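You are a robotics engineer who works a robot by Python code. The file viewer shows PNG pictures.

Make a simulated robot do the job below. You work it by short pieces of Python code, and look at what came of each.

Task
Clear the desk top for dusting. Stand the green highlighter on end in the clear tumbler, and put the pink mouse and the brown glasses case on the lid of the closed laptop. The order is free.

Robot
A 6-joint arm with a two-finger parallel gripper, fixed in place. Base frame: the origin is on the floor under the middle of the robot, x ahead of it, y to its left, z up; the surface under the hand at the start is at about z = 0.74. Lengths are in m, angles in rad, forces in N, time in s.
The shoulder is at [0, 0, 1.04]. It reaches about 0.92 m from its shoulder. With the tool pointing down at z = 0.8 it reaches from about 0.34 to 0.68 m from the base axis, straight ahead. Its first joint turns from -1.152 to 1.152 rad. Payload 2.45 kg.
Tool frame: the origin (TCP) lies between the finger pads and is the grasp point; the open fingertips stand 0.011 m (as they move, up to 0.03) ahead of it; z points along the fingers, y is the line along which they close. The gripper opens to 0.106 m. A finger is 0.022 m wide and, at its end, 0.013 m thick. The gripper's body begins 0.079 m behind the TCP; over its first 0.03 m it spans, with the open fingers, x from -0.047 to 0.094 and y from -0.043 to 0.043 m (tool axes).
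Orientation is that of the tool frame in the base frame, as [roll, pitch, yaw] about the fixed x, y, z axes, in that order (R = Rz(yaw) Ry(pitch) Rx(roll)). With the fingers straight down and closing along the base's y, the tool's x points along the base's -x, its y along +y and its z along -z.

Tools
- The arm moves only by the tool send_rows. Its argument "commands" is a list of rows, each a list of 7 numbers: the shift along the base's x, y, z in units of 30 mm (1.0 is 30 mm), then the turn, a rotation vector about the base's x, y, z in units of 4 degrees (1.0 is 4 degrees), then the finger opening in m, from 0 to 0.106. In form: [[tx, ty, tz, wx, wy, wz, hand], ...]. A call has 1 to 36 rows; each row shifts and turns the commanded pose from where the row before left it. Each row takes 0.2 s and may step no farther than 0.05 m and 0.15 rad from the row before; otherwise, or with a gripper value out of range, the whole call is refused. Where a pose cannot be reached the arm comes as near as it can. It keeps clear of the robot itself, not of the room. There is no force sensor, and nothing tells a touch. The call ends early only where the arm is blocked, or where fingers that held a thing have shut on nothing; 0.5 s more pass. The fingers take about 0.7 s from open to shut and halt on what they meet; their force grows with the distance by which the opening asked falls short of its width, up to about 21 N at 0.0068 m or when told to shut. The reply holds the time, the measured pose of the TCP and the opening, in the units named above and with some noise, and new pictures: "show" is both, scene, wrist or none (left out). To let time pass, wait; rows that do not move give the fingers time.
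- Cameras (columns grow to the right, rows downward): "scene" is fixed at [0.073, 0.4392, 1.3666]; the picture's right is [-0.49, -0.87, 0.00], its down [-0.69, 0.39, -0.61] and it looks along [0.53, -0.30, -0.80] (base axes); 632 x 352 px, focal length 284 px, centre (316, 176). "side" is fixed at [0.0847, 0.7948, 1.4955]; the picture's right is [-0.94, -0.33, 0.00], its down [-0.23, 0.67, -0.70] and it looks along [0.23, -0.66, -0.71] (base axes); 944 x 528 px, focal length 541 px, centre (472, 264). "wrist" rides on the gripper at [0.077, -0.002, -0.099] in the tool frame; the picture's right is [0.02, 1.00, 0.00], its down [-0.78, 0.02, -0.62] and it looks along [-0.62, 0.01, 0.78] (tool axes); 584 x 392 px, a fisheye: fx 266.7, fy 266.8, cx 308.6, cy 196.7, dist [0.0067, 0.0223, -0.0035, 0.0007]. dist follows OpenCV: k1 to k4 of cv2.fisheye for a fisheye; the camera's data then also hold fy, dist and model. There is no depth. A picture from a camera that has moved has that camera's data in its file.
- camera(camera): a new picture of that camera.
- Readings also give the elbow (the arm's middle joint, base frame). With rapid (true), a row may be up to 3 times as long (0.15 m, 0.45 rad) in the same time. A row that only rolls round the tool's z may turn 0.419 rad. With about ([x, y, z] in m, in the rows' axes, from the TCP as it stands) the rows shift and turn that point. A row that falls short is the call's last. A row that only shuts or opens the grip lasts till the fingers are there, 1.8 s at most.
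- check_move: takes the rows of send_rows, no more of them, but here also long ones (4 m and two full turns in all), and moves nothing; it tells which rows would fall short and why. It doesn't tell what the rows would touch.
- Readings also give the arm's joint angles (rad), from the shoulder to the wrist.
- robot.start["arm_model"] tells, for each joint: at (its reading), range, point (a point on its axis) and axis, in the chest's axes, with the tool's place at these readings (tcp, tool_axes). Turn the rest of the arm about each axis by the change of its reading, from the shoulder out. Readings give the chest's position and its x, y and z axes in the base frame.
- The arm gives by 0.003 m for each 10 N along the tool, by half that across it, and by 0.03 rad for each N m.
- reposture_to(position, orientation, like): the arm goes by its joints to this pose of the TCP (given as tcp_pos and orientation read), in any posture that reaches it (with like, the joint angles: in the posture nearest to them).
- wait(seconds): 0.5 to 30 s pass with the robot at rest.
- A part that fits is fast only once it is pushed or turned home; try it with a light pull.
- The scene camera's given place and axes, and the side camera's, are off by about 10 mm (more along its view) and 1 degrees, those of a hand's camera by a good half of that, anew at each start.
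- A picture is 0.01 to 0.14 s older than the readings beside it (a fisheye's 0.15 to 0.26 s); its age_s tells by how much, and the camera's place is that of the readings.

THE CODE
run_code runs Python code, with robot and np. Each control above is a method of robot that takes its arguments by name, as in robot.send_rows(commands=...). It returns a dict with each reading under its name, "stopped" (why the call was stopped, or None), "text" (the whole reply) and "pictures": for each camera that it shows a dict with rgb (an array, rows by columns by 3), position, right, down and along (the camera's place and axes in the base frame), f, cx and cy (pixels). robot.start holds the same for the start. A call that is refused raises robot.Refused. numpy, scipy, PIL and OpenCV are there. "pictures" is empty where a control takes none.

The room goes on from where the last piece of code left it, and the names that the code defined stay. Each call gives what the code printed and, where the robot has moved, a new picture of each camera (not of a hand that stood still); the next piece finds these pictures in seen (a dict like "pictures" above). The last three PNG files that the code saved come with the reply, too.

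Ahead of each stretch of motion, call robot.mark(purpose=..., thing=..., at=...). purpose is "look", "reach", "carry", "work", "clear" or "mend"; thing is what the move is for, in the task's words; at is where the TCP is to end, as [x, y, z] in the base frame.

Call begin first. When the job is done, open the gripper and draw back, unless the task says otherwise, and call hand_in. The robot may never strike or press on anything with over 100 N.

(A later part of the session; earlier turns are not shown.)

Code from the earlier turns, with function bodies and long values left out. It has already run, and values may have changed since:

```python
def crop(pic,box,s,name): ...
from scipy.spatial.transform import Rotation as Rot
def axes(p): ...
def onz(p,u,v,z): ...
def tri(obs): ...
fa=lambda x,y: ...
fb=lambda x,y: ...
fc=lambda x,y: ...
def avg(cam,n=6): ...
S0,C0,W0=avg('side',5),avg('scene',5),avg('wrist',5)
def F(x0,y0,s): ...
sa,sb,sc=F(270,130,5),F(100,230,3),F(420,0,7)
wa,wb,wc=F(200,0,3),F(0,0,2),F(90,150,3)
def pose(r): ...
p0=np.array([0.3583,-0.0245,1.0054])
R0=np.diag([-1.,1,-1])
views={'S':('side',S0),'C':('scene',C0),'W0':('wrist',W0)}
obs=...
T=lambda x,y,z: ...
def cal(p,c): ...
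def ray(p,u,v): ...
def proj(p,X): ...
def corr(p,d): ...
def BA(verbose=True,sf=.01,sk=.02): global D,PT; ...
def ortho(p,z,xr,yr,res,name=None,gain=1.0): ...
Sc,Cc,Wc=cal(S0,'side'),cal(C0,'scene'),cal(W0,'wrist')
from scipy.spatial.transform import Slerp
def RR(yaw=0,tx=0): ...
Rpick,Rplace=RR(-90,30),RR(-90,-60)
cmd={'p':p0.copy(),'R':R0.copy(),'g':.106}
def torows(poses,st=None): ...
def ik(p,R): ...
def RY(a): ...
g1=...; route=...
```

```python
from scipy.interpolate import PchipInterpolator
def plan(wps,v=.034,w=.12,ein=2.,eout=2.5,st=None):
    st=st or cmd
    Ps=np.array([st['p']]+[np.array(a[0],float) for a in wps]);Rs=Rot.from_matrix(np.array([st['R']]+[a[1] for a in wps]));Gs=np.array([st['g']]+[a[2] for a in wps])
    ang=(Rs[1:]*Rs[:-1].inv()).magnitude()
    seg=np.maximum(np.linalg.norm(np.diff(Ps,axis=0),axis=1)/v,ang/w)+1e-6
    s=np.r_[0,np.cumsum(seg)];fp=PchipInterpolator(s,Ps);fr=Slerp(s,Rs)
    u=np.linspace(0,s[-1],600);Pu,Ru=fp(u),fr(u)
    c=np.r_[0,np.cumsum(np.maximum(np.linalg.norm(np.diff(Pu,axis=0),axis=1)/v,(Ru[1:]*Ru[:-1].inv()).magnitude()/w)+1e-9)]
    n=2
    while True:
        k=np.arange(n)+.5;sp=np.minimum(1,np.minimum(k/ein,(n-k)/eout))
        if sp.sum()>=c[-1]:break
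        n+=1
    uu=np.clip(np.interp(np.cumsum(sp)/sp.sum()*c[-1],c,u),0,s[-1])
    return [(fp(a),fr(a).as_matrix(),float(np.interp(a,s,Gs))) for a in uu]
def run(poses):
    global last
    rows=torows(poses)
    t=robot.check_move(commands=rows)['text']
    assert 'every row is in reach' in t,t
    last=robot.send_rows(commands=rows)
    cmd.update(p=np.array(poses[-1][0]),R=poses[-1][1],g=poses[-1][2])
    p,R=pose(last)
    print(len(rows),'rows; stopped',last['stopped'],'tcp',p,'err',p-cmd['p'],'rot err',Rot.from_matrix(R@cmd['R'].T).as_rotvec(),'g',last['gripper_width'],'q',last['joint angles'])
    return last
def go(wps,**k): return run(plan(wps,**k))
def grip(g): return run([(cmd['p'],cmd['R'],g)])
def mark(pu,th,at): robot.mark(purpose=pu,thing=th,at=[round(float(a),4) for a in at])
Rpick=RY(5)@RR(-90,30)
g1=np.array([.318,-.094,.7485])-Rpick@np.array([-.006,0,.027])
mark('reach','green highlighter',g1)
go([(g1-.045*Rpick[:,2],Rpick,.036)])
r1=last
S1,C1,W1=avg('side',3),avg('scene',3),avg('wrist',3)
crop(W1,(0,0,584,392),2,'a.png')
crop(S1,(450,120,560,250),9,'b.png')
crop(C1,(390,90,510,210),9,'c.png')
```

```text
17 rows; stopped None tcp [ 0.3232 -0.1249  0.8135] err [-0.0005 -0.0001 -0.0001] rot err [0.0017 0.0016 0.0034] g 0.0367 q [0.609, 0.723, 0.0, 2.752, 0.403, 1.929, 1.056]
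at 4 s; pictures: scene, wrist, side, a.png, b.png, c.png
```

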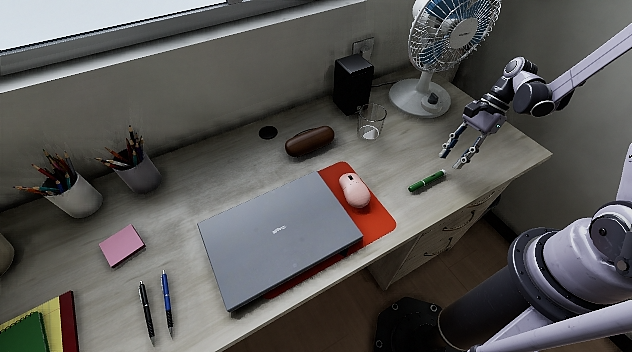

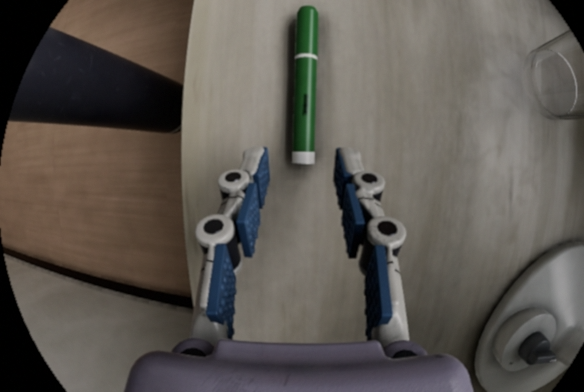

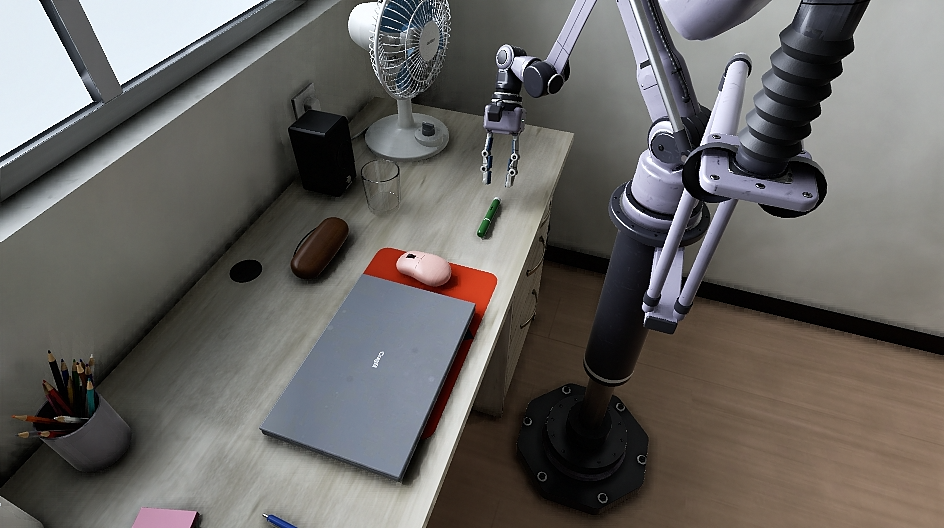

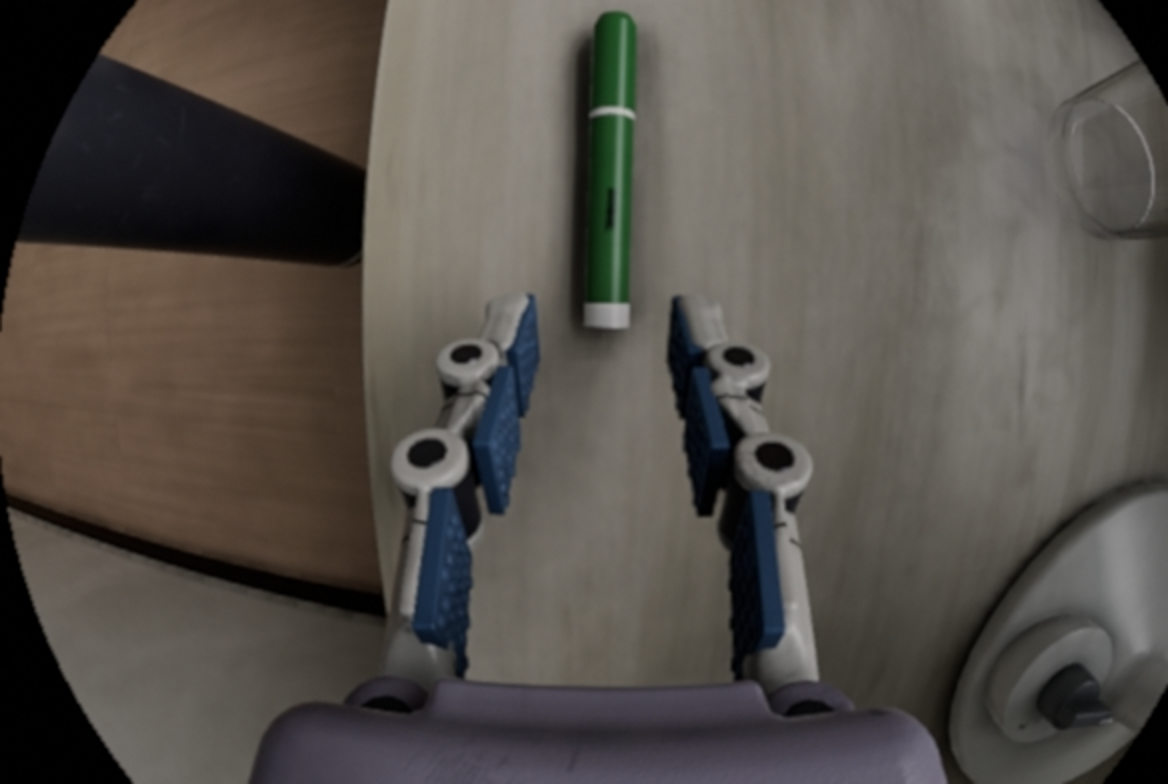

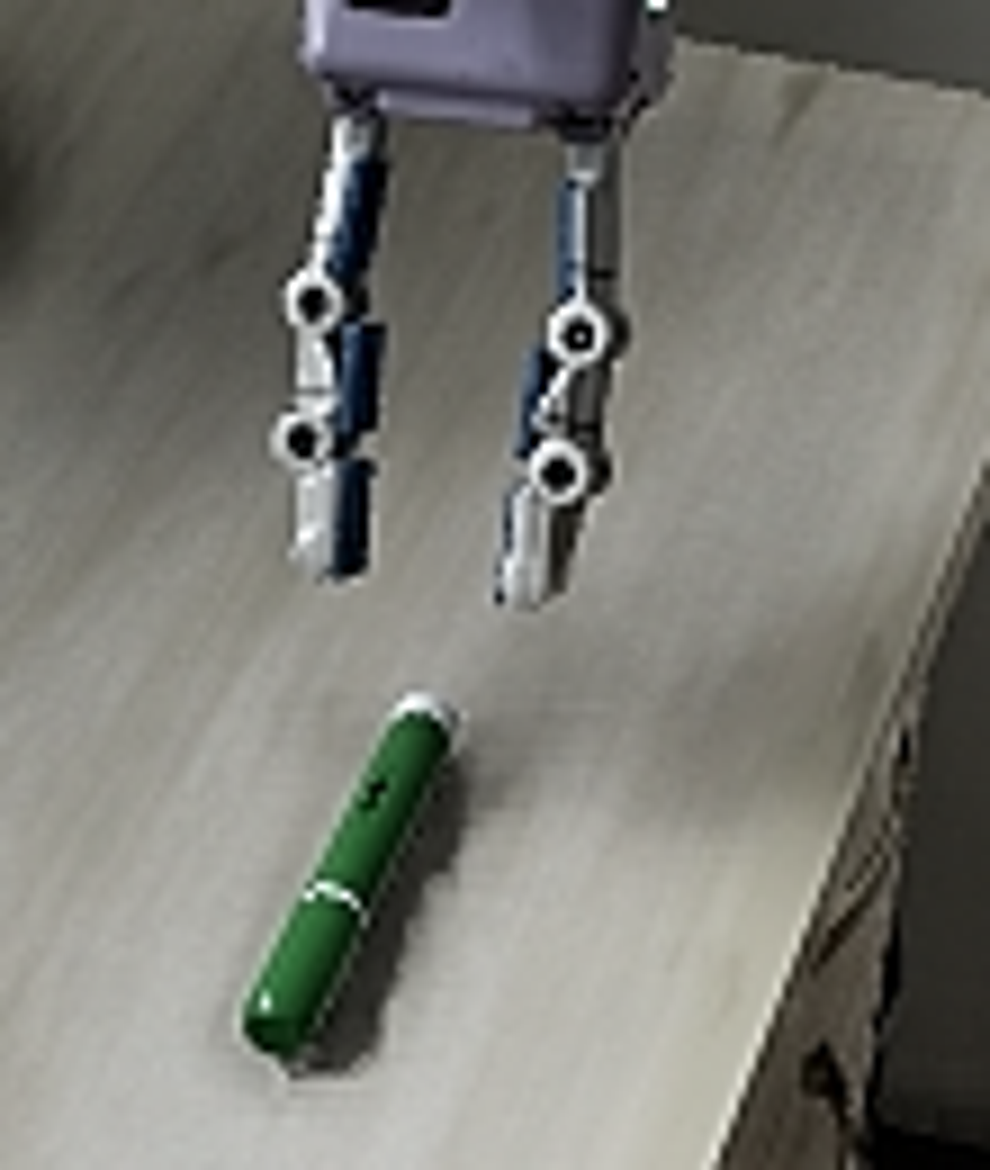

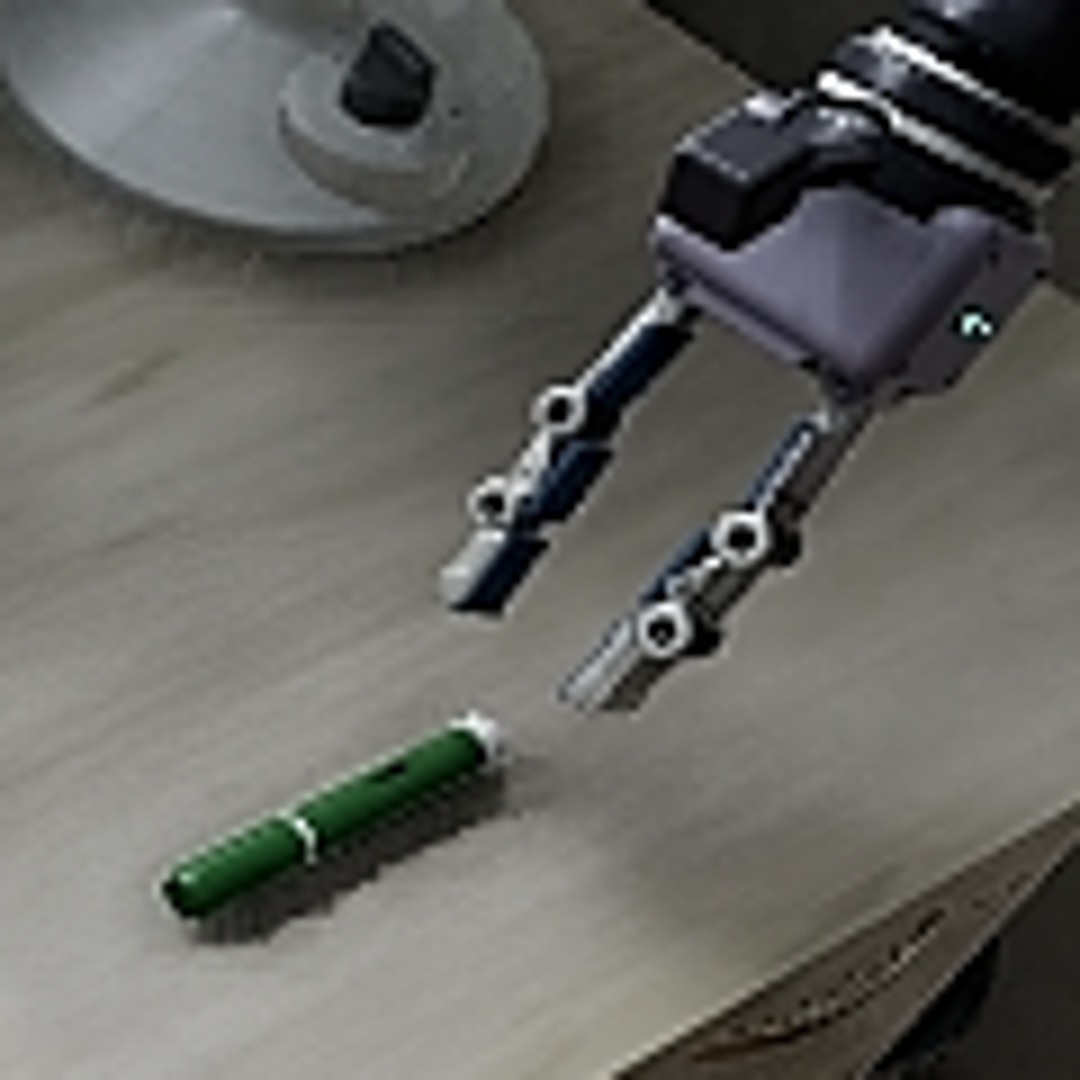

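```python
views['W1']=('wrist',W1)
sd_,cd_=F(450,120,9),F(390,90,9)
obs.update({
'k1':{'S':sd_(313,299),'C':cd_(560,408),'W1':wb(774,457)},
'k2':{'S':sd_(302,439),'C':cd_(491,501),'W1':wb(738,356)},
'k3':{'S':sd_(578,334),'C':cd_(741,536),'W1':wb(428,453)},
'k4':{'S':sd_(559,472),'C':cd_(663,629),'W1':wb(467,354)},
'text':{'S':sd_(373,793),'C':cd_(388,773),'W1':wb(610,208),'W0':wa(204,146)},
})
obs['ring']={'S':sd_(337,891),'C':cd_(305,833),'W0':wa(294,142),'W1':wb(612,111)}
obs.pop('penwhite')
BA(sf=.005,sk=.015)
p1,R1=pose(r1)
for k in ['k1','k2','k3','k4']: print(k,(PT[k]-p1)@R1)
Sc,Cc,Wc,W1c=cal(S0,'side'),cal(C0,'scene'),cal(W0,'wrist'),cal(W1,'wrist')
def ontool(p,uv,P_,R_,ax,val):
    o=(p['position']-P_)@R_;d=ray(p,*uv)@R_;return o+d*(val-o[ax])/d[ax]
for uv in [(535,294),(672,297)]: print(ontool(W1c,wb(*uv),p1,R1,0,.0105))
for uv in [(540,357),(668,358)]: print(ontool(W1c,wb(*uv),p1,R1,0,-.0105))
for z in [.744,.748]:
  print(z,[onz(W1c,*wb(*uv),z) for uv in [(585,305),(630,305),(590,115),(636,116),(594,30),(635,30),(615,12),(607,328)]])
crop(W1,(230,0,380,200),6,'a.png')
```

```text
23.41554641283978
[[ 0.0087 -0.0013  0.0107  0.0005  0.0093 -0.0043 -0.001   0.0076]
 [ 0.0089  0.0024 -0.0005  0.0035 -0.0026  0.0025  0.001  -0.0003]
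 [ 0.0045 -0.0025  0.0008 -0.0028 -0.0013  0.0096  0.0008 -0.0091]]
lapFR [0.4859 0.1977 0.7626] [0.0023 0.0022 0.0024] [[-0.1, -0.1], [0.2, -0.1], [0.1, -0.1]]
lapNR [0.2675 0.1979 0.7629] [0.0015 0.0023 0.0023] [[0.1, 0.3], [0.4, -0.0], [0.0, 0.2]]
lapFL [0.4857 0.5234 0.7624] [0.0037 0.0049 0.0024] [[-0.0, -0.1], [-0.1, -0.3], [0.1, -0.4]]
lapNL [0.2657 0.5222 0.7624] [0.0029 0.0049 0.0025] [[-0.0, -0.3], [-0.3, 0.2]]
logo [0.3773 0.3605 0.7634] [0.0024 0.0035 0.0024] [[-0.0, 0.1], [-0.3, -0.3], [-0.3, -0.4]]
wheel [0.4165 0.1354 0.7732] [0.0017 0.0017 0.0024] [[-0.0, 0.2], [0.4, 0.0], [0.0, 0.2]]
ring [ 0.32   -0.0331  0.7555] [0.0006 0.0008 0.0021] [[-0.4, 0.3], [-0.6, -0.8], [-0.1, 0.3], [-0.5, 0.1]]
rim [ 0.5488 -0.0222  0.828 ] [0.0023 0.0013 0.0023] [[0.2, 0.2], [0.0, -0.1], [-0.0, 0.2]]
deskcorner [ 0.2226 -0.4676  0.7272] [0.0028 0.0092 0.007 ] [[-0.4, -0.4], [-0.0, -0.7], [0.1, -1.0]]
hole [0.7211 0.2401 0.7289] [0.0071 0.0058 0.0071] [[-0.2, 0.2], [1.2, -0.0]]
note1 [0.5723 0.6654 0.7499] [0.0051 0.0065 0.0033] [[0.1, 0.1], [-0.0, -0.3], [0.0, -0.1]]
note2 [0.5008 0.6462 0.7501] [0.0045 0.0062 0.0032] [[0.1, -0.0], [-0.1, 0.2], [-0.1, 0.3]]
bluepen [0.4191 0.6211 0.7457] [0.004  0.0059 0.0036] [[-0.2, -0.2], [0.1, 0.5]]
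s1 [0.3738 0.0175 1.1294] [0.0034 0.0059 0.0032] [[-0.0, -0.1], [-0.0, 0.1]]
s2 [0.3412 0.0155 1.1286] [0.0032 0.0063 0.0034] [[-0.0, -0.0], [-0.0, 0.0]]
s3 [0.3748 0.0158 1.097 ] [0.0032 0.0056 0.0033] [[-0.0, -0.0], [-0.0, 0.0]]
s4 [0.3409 0.017  1.0977] [0.003  0.0059 0.0035] [[0.0, 0.1], [0.0, -0.1]]
k1 [ 0.3584 -0.1305  0.8466] [0.0008 0.0009 0.0022] [[0.4, 0.0], [0.0, 0.1], [0.1, -0.0]]
k2 [ 0.3552 -0.1148  0.8187] [0.0006 0.0006 0.0022] [[0.4, 0.0], [0.3, 0.3], [0.1, -0.0]]
k3 [ 0.2965 -0.1308  0.8509] [0.0009 0.0007 0.0017] [[-0.3, 0.1], [-0.5, 0.1], [-0.1, 0.1]]
k4 [ 0.2946 -0.115   0.8238] [0.0007 0.0005 0.0018] [[-0.3, 0.1], [-0.4, -0.0], [-0.1, 0.1]]
text [ 0.3205 -0.0697  0.7572] [0.0005 0.0006 0.0023] [[0.7, -0.1], [0.6, 0.1], [0.2, 0.1], [0.6, 0.0]]
[[0.3, 0.1], [0.1, -0.5], [-1.0, -0.8], [0.2, -1.3], [0.4, -0.5], [0.0, -0.2], [0.1, 0.1], [-0.2, 0.3], [1.0, -0.2], [1.0, 0.5]]
k1 [ 0.0132  0.0321 -0.0341]
k2 [ 0.0127  0.0315 -0.0019]
k3 [ 0.0125 -0.0299 -0.0331]
k4 [ 0.0125 -0.0294 -0.0017]
[ 0.0105 -0.0178  0.0304]
[0.0105 0.0195 0.0291]
[-0.0105 -0.0178  0.0304]
[-0.0105  0.0199  0.0304]
0.744 [array([ 0.3105, -0.1028,  0.744 ]), array([ 0.3268, -0.1026,  0.744 ]), array([ 0.3111, -0.0299,  0.744 ]), array([ 0.3283, -0.0307,  0.744 ]), array([0.3117, 0.0081, 0.744 ]), array([0.3277, 0.0076, 0.744 ]), array([0.3198, 0.0166, 0.744 ]), array([ 0.3186, -0.1111,  0.744 ])]
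0.748 [array([ 0.311 , -0.1028,  0.748 ]), array([ 0.3271, -0.1027,  0.748 ]), array([ 0.3116, -0.0315,  0.748 ]), array([ 0.3285, -0.0322,  0.748 ]), array([0.3123, 0.0058, 0.748 ]), array([0.3279, 0.0052, 0.748 ]), array([0.3202, 0.014 , 0.748 ]), array([ 0.319, -0.111,  0.748])]
at 4 s; pictures: a.png
```

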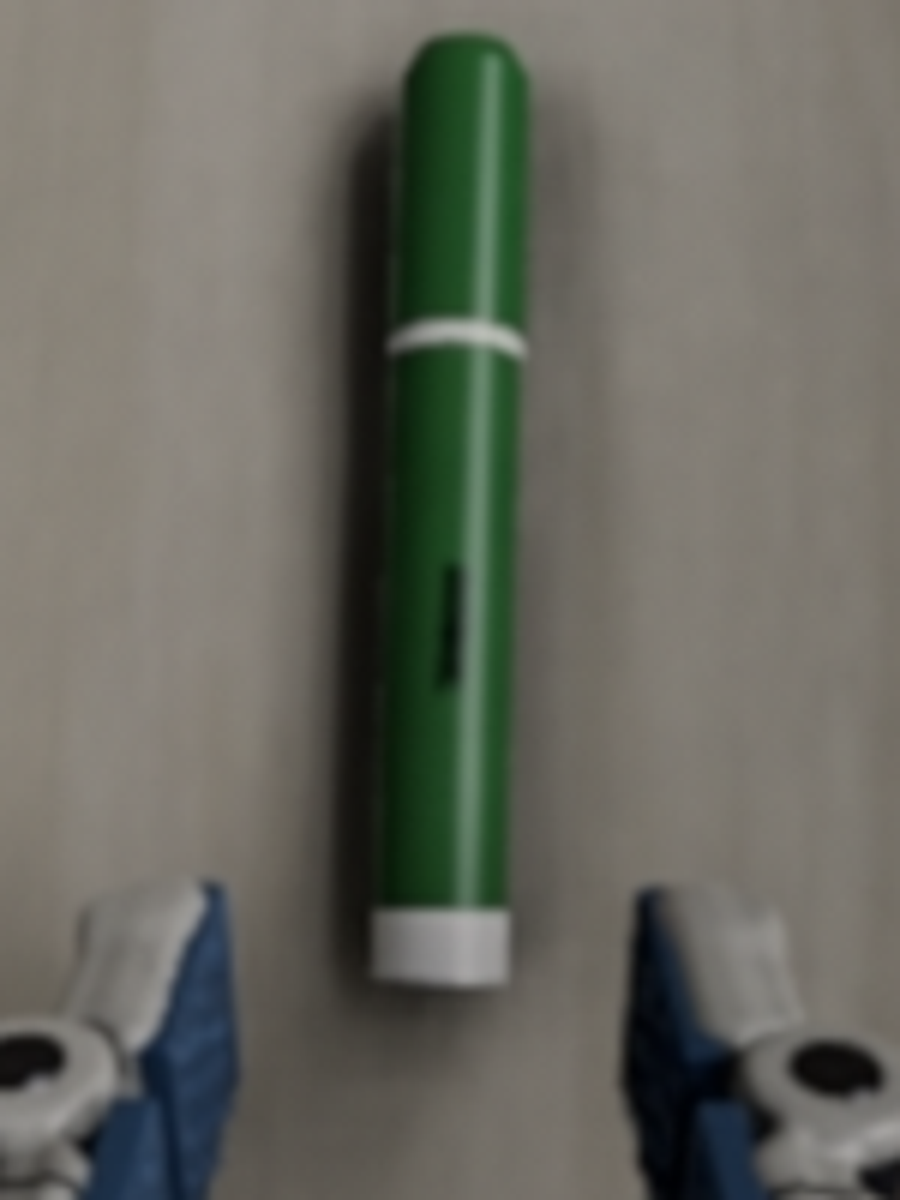

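```python
g1=np.array([.3186,-.094,.7478])-Rpick@np.array([-.006,0,.027])
mark('reach','green highlighter',g1)
go([(g1,Rpick,.03)],v=.016,ein=1)
r2=last
S2,W2=avg('side',3),avg('wrist',3)
crop(W2,(200,0,410,230),5,'a.png')
crop(S2,(460,160,540,250),11,'b.png')
```

```text
5 rows; stopped None tcp [ 0.3218 -0.1036  0.7718] err [ 0.0009 -0.0013 -0.0023] rot err [0.0017 0.0016 0.0014] g 0.03 q [0.567, 0.843, 0.0, 2.897, 0.417, 1.911, 1.098]
at 5 s; pictures: scene, wrist, side, a.png, b.png
```

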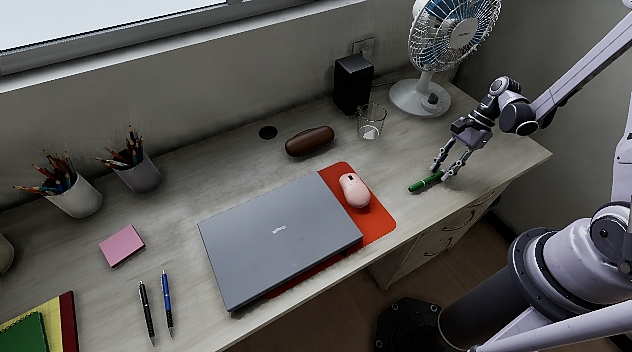

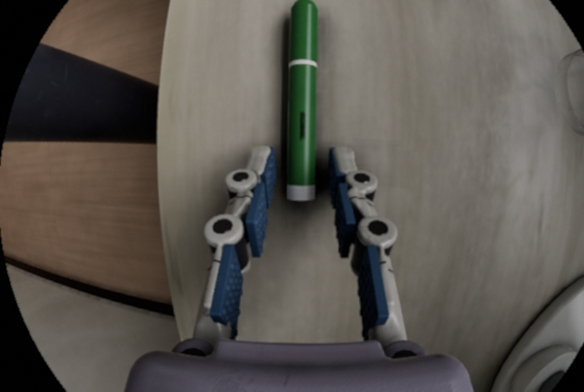

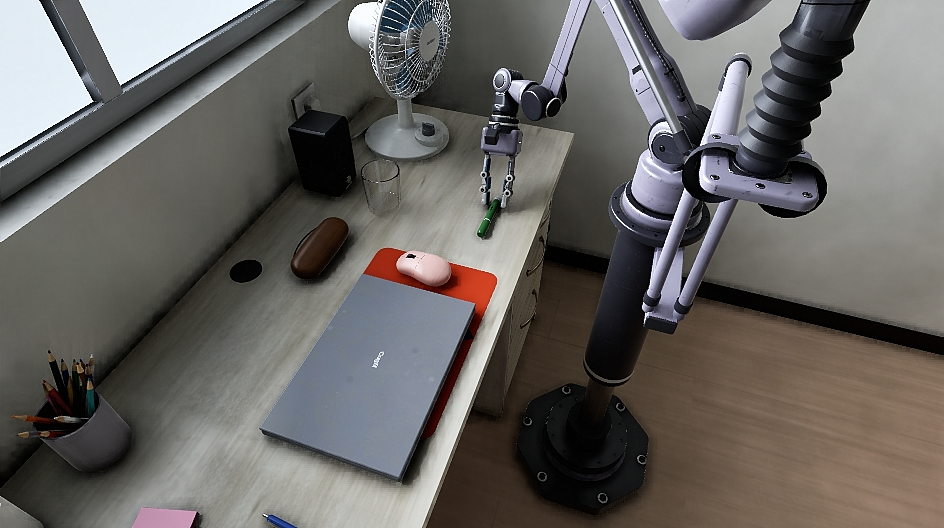

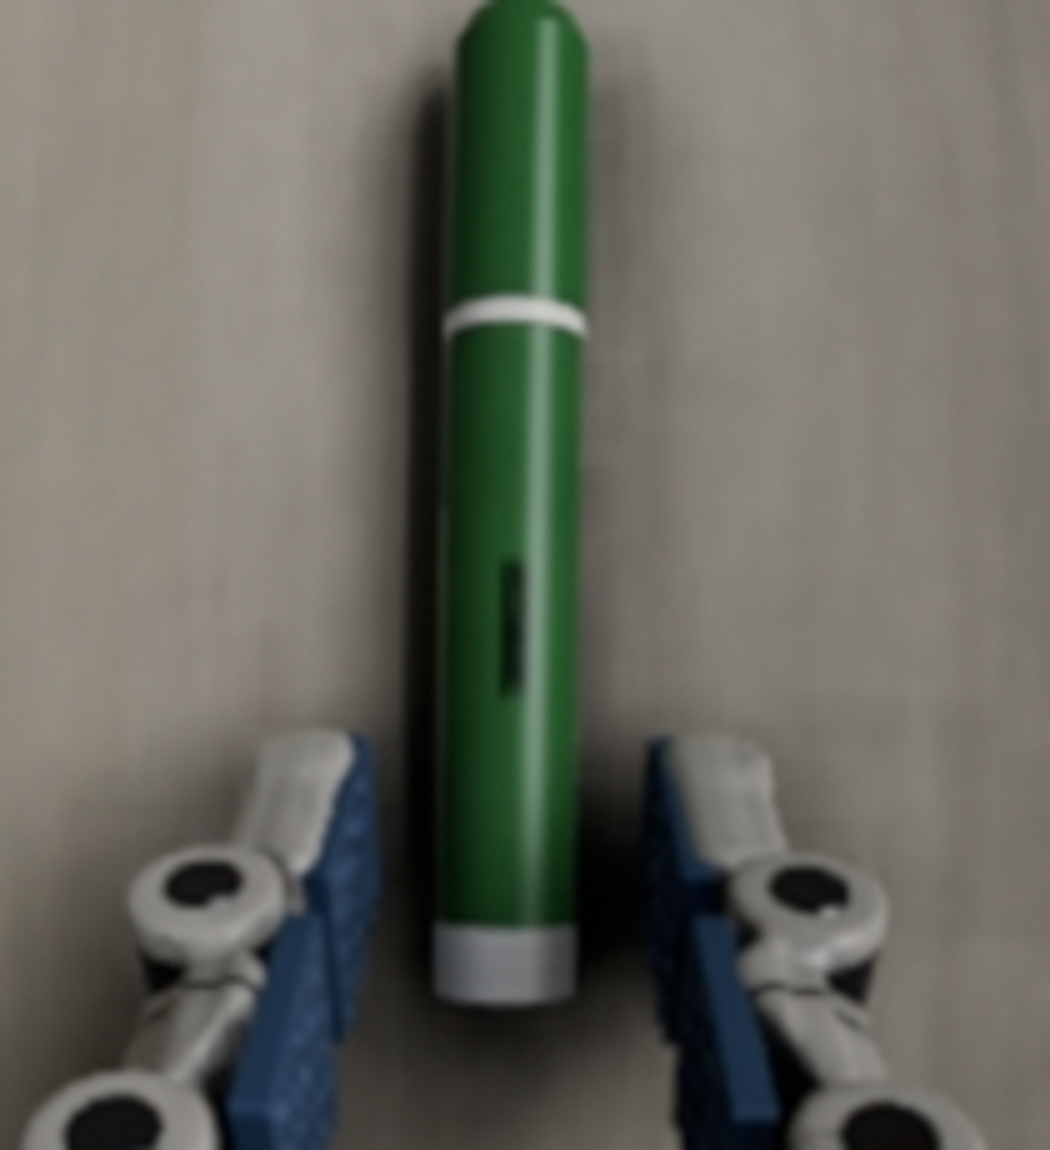

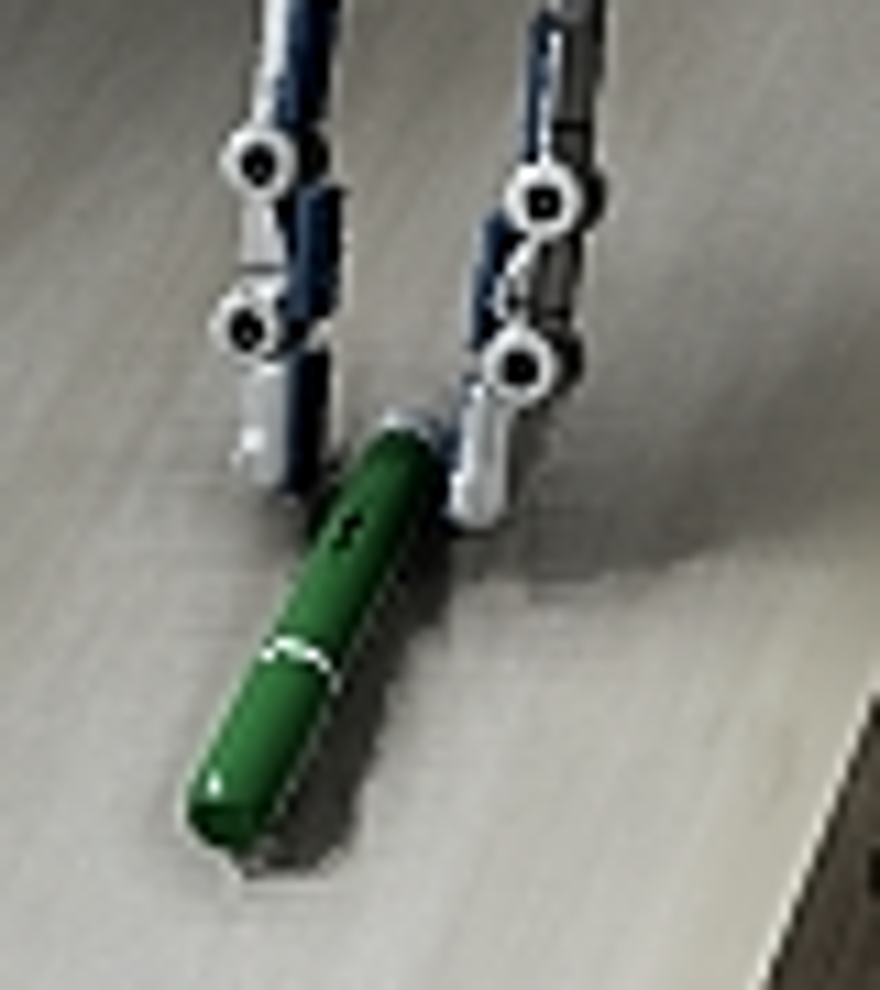

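```python
for Wx,rx in [(W0,robot.start),(W1,r1),(W2,r2)]:
    p,R=pose(rx);print((Wx['position']-p)@R,Rot.from_matrix(R.T@axes(Wx)).as_rotvec())
grip(0.0)
r3=last
S3,W3=avg('side',3),avg('wrist',3)
crop(W3,(200,0,410,230),5,'a.png')
crop(S3,(460,160,540,250),11,'b.png')
print(W2['position'],W3['position'])
```

```text
[ 0.077  -0.0022 -0.1007] [-0.5305 -0.5175  1.4847]
[ 0.0771 -0.0015 -0.1007] [-0.5291 -0.5159  1.4857]
[ 0.0774 -0.0017 -0.1016] [-0.5298 -0.5166  1.4854]
1 rows; stopped None tcp [ 0.3219 -0.1035  0.7718] err [ 0.001  -0.0012 -0.0023] rot err [0.0017 0.0016 0.0014] g 0.0159 q [0.567, 0.843, 0.0, 2.897, 0.417, 1.911, 1.098]
[ 0.3313 -0.0876  0.8982] [ 0.3313 -0.0875  0.8982]
at 6 s; pictures: scene, wrist, side, a.png, b.png
```

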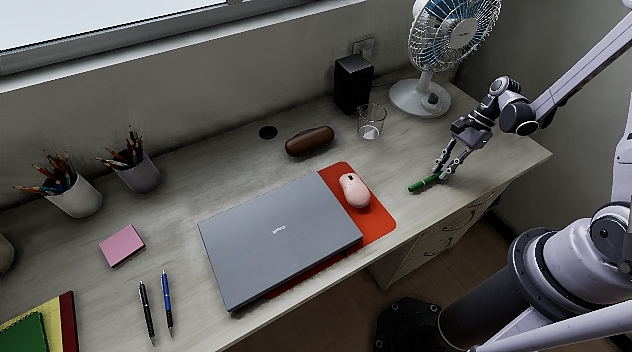

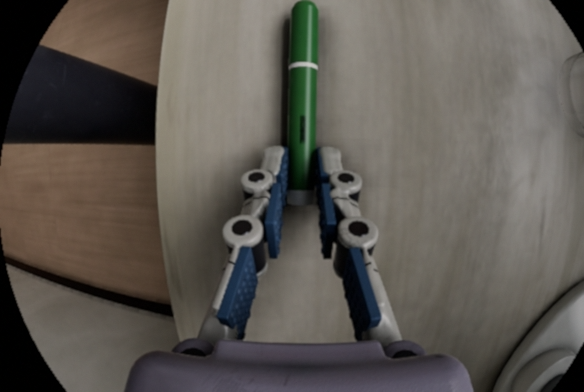

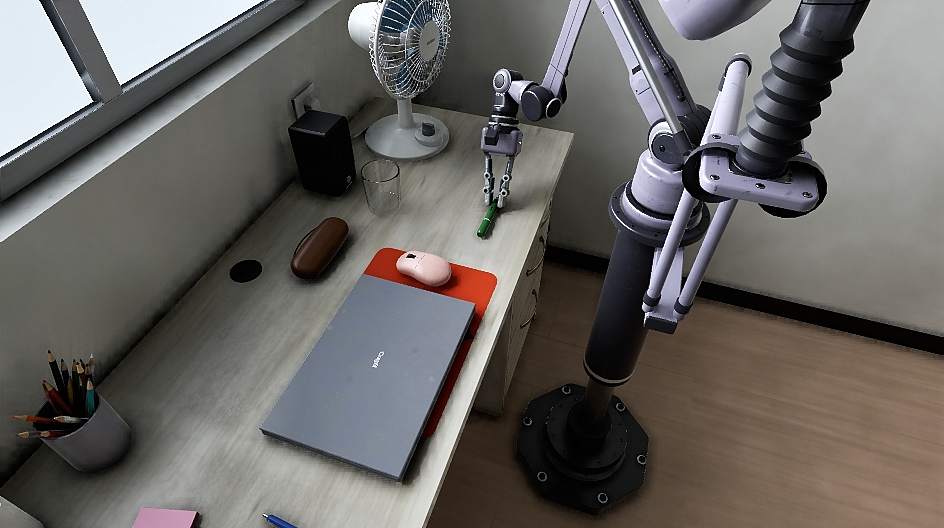

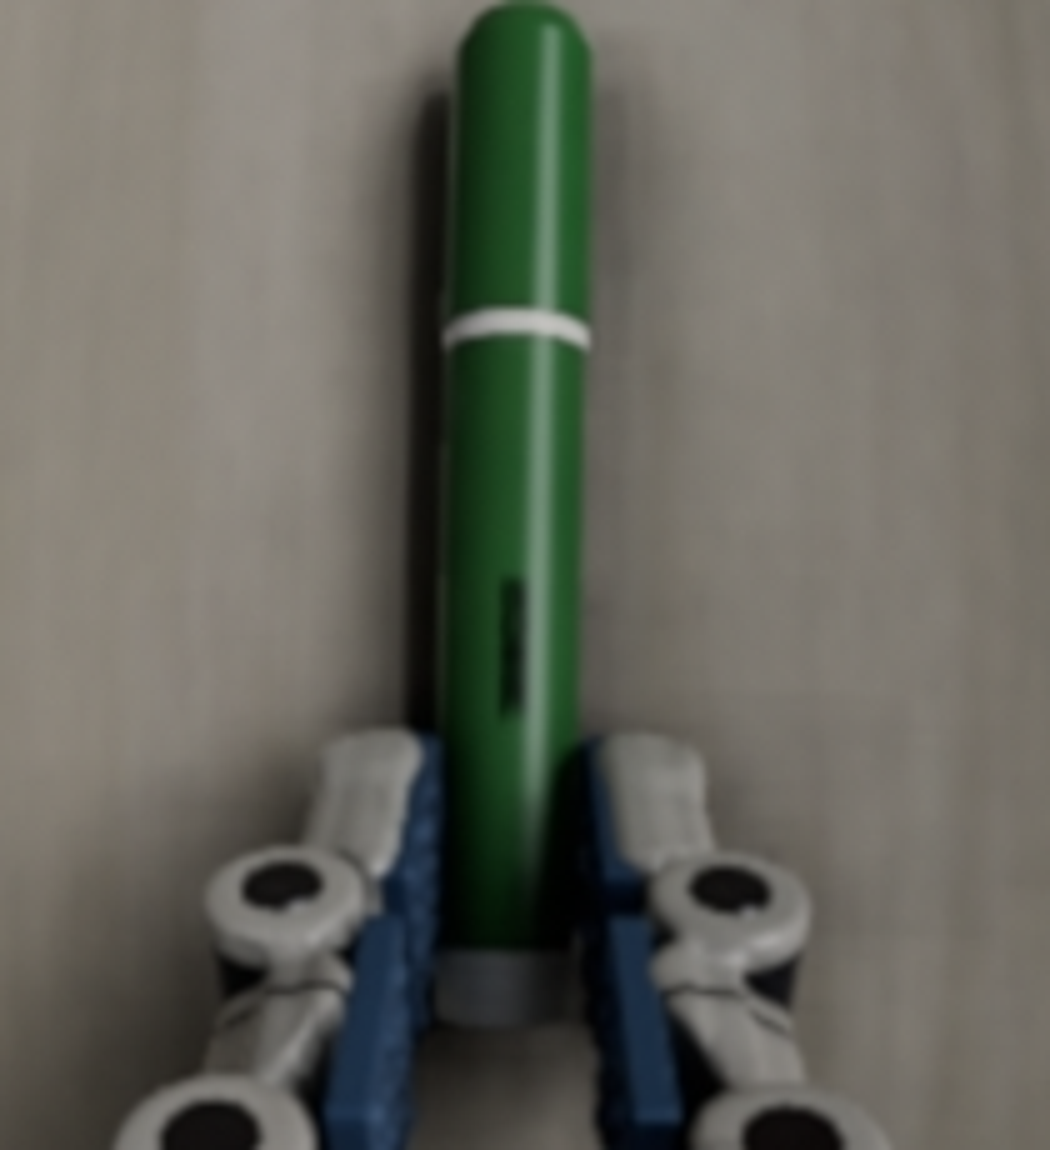

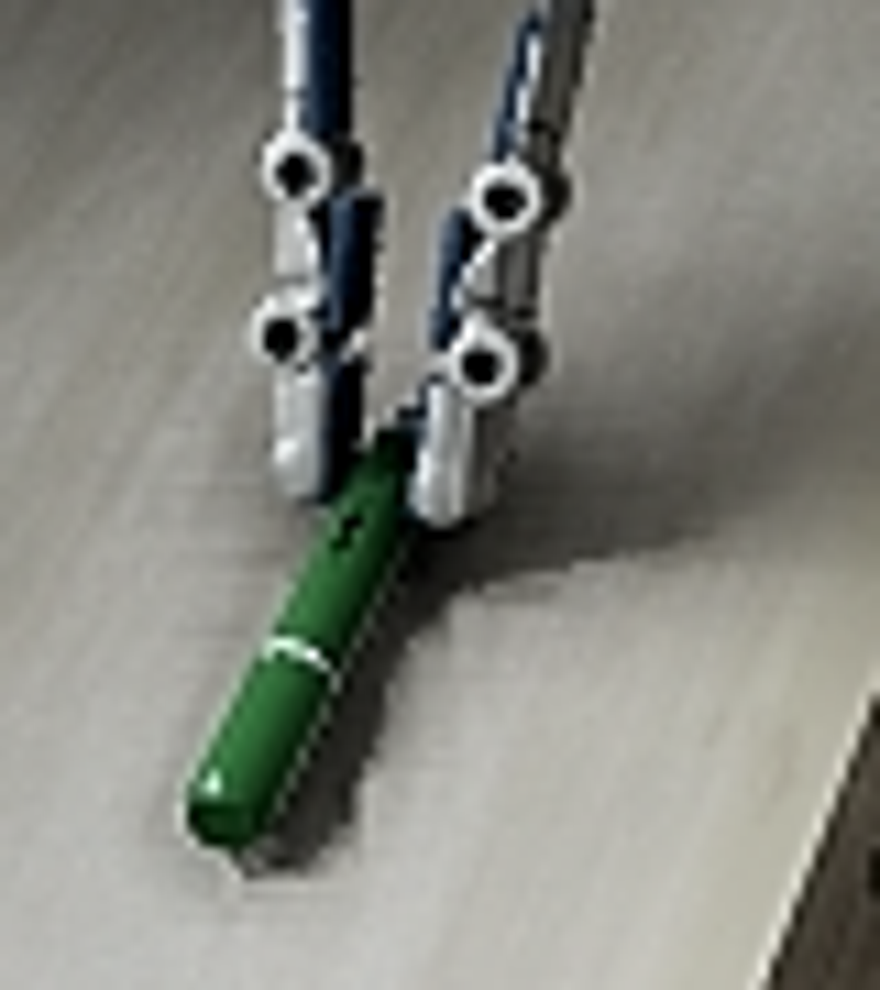

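```python
tipT=Rpick.T@(np.array([.3186,.011,.748])-cmd['p']);print(tipT)
Rplace=RR(-90,-60)
tum=np.array([.548,-.0225])
above=np.r_[tum,.852]-Rplace@tipT
endp=np.r_[tum,.753]-Rplace@tipT
ps=plan([(cmd['p']+[.004,0,.045],Rpick,0),([.42,-.055,.925],RY(2)@RR(-90,-20),0),(above,Rplace,0)],v=.03,w=.11)
for p,R,g in ps: print(p,p+R@tipT,ik(p,R))
tips=np.array([p+R@tipT for p,R,g in ps])
assert tips[:,2].min()>.749 and tips[tips[:,0]>.485,2].min()>.845
mark('carry','green highlighter',endp)
run(ps)
r4=last
S4,C4,W4=avg('side',3),avg('scene',3),avg('wrist',3)
crop(W4,(0,0,584,392),2,'a.png')
crop(S4,(310,70,470,230),7,'b.png')
crop(C4,(290,0,430,150),7,'c.png')
```

```text
[ 0.085  -0.      0.0793]
[ 0.3212 -0.1023  0.7811] [0.3189 0.011  0.755 ] [0.5668 0.8133 2.8807 1.9094]
[ 0.3227 -0.1023  0.8022] [0.3204 0.011  0.7762] [0.5648 0.7408 2.8176 1.9086]
[ 0.3266 -0.1021  0.8265] [0.324  0.01   0.7958] [0.5423 0.6401 2.7323 1.879 ]
[ 0.3326 -0.1002  0.8438] [0.3296 0.0082 0.8017] [0.4849 0.5383 2.6562 1.8092]
[ 0.341  -0.0964  0.8593] [0.3376 0.007  0.8063] [0.4169 0.4546 2.5819 1.7446]
[ 0.3514 -0.0911  0.8733] [0.3477 0.0063 0.8098] [0.341  0.3912 2.5131 1.6891]
[ 0.3634 -0.0847  0.8858] [0.3595 0.0056 0.8126] [0.2601 0.3494 2.4526 1.646 ]
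[ 0.3766 -0.0776  0.897 ] [0.3726 0.0047 0.8149] [0.1777 0.3289 2.4018 1.6176]
[ 0.3905 -0.0701  0.9071] [0.3866 0.0033 0.817 ] [0.097  0.328  2.3611 1.6047]
[ 0.4049 -0.0625  0.9163] [0.4011 0.0011 0.819 ] [0.0207 0.3439 2.3297 1.6064]
[ 0.4193 -0.0553  0.9246] [ 0.4157 -0.0021  0.8213] [-0.0491  0.3734  2.3064  1.6205]
[ 0.4344 -0.0482  0.9324] [ 0.4312 -0.0058  0.8242] [-0.1122  0.4168  2.2876  1.6469]
[ 0.451  -0.0404  0.9398] [ 0.4483 -0.0095  0.8277] [-0.1693  0.4736  2.27    1.6815]
[ 0.4691 -0.032   0.9466] [ 0.4669 -0.0129  0.832 ] [-0.2195  0.5421  2.252   1.7209]
[ 0.4885 -0.0232  0.9528] [ 0.4868 -0.016   0.8367] [-0.2627  0.6208  2.2322  1.7626]
[ 0.5089 -0.0139  0.9581] [ 0.5078 -0.0187  0.8419] [-0.2992  0.7088  2.2087  1.8039]
[ 0.5303 -0.0043  0.9625] [ 0.5298 -0.021   0.8474] [-0.3292  0.8057  2.18    1.843 ]
[0.5436 0.0017 0.9647] [ 0.5434 -0.0222  0.8509] [-0.3444  0.8683  2.1594  1.8646]
[0.548  0.0037 0.9653] [ 0.548  -0.0225  0.852 ] [-0.349   0.8899  2.1519  1.8714]
Traceback (most recent call last):
  File "code13", line 10, in <module>
    assert tips[:,2].min()>.749 and tips[tips[:,0]>.485,2].min()>.845
           ^^^^^^^^^^^^^^^^^^^^^^^^^^^^^^^^^^^^^^^^^^^^^^^^^^^^^^^^^^
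AssertionError
at 6 s; pictures: none, as the robot has not moved
```

```python
ps=plan([(cmd['p']+[.004,0,.045],Rpick,0),([.44,-.045,.955],RY(1.5)@RR(-90,-28),0),(above,Rplace,0)],v=.03,w=.11)
tips=np.array([p+R@tipT for p,R,g in ps]);print(tips[-8:])
assert tips[:,2].min()>.749 and tips[tips[:,0]>.485,2].min()>.845
mark('carry','green highlighter',endp)
run(ps)
r4=last
S4,C4,W4=avg('side',3),avg('scene',3),avg('wrist',3)
crop(W4,(0,0,584,392),2,'a.png')
crop(S4,(310,70,470,230),7,'b.png')
crop(C4,(290,0,430,150),7,'c.png')
```

```text
[[ 0.4309 -0.0056  0.8452]
 [ 0.447  -0.0096  0.8448]
 [ 0.4651 -0.0132  0.845 ]
 [ 0.4852 -0.0163  0.846 ]
 [ 0.5067 -0.0189  0.8477]
 [ 0.5294 -0.0211  0.8499]
 [ 0.5433 -0.0222  0.8515]
 [ 0.548  -0.0225  0.852 ]]
19 rows; stopped None tcp [0.5472 0.0048 0.9645] err [-0.0008  0.0011 -0.0008] rot err [ 0.0022  0.0043 -0.0012] g 0.0159 q [-0.351, 0.888, 0.0, 2.15, -1.018, 1.874, 1.749]
at 10 s; pictures: scene, wrist, side, a.png, b.png, c.png
```

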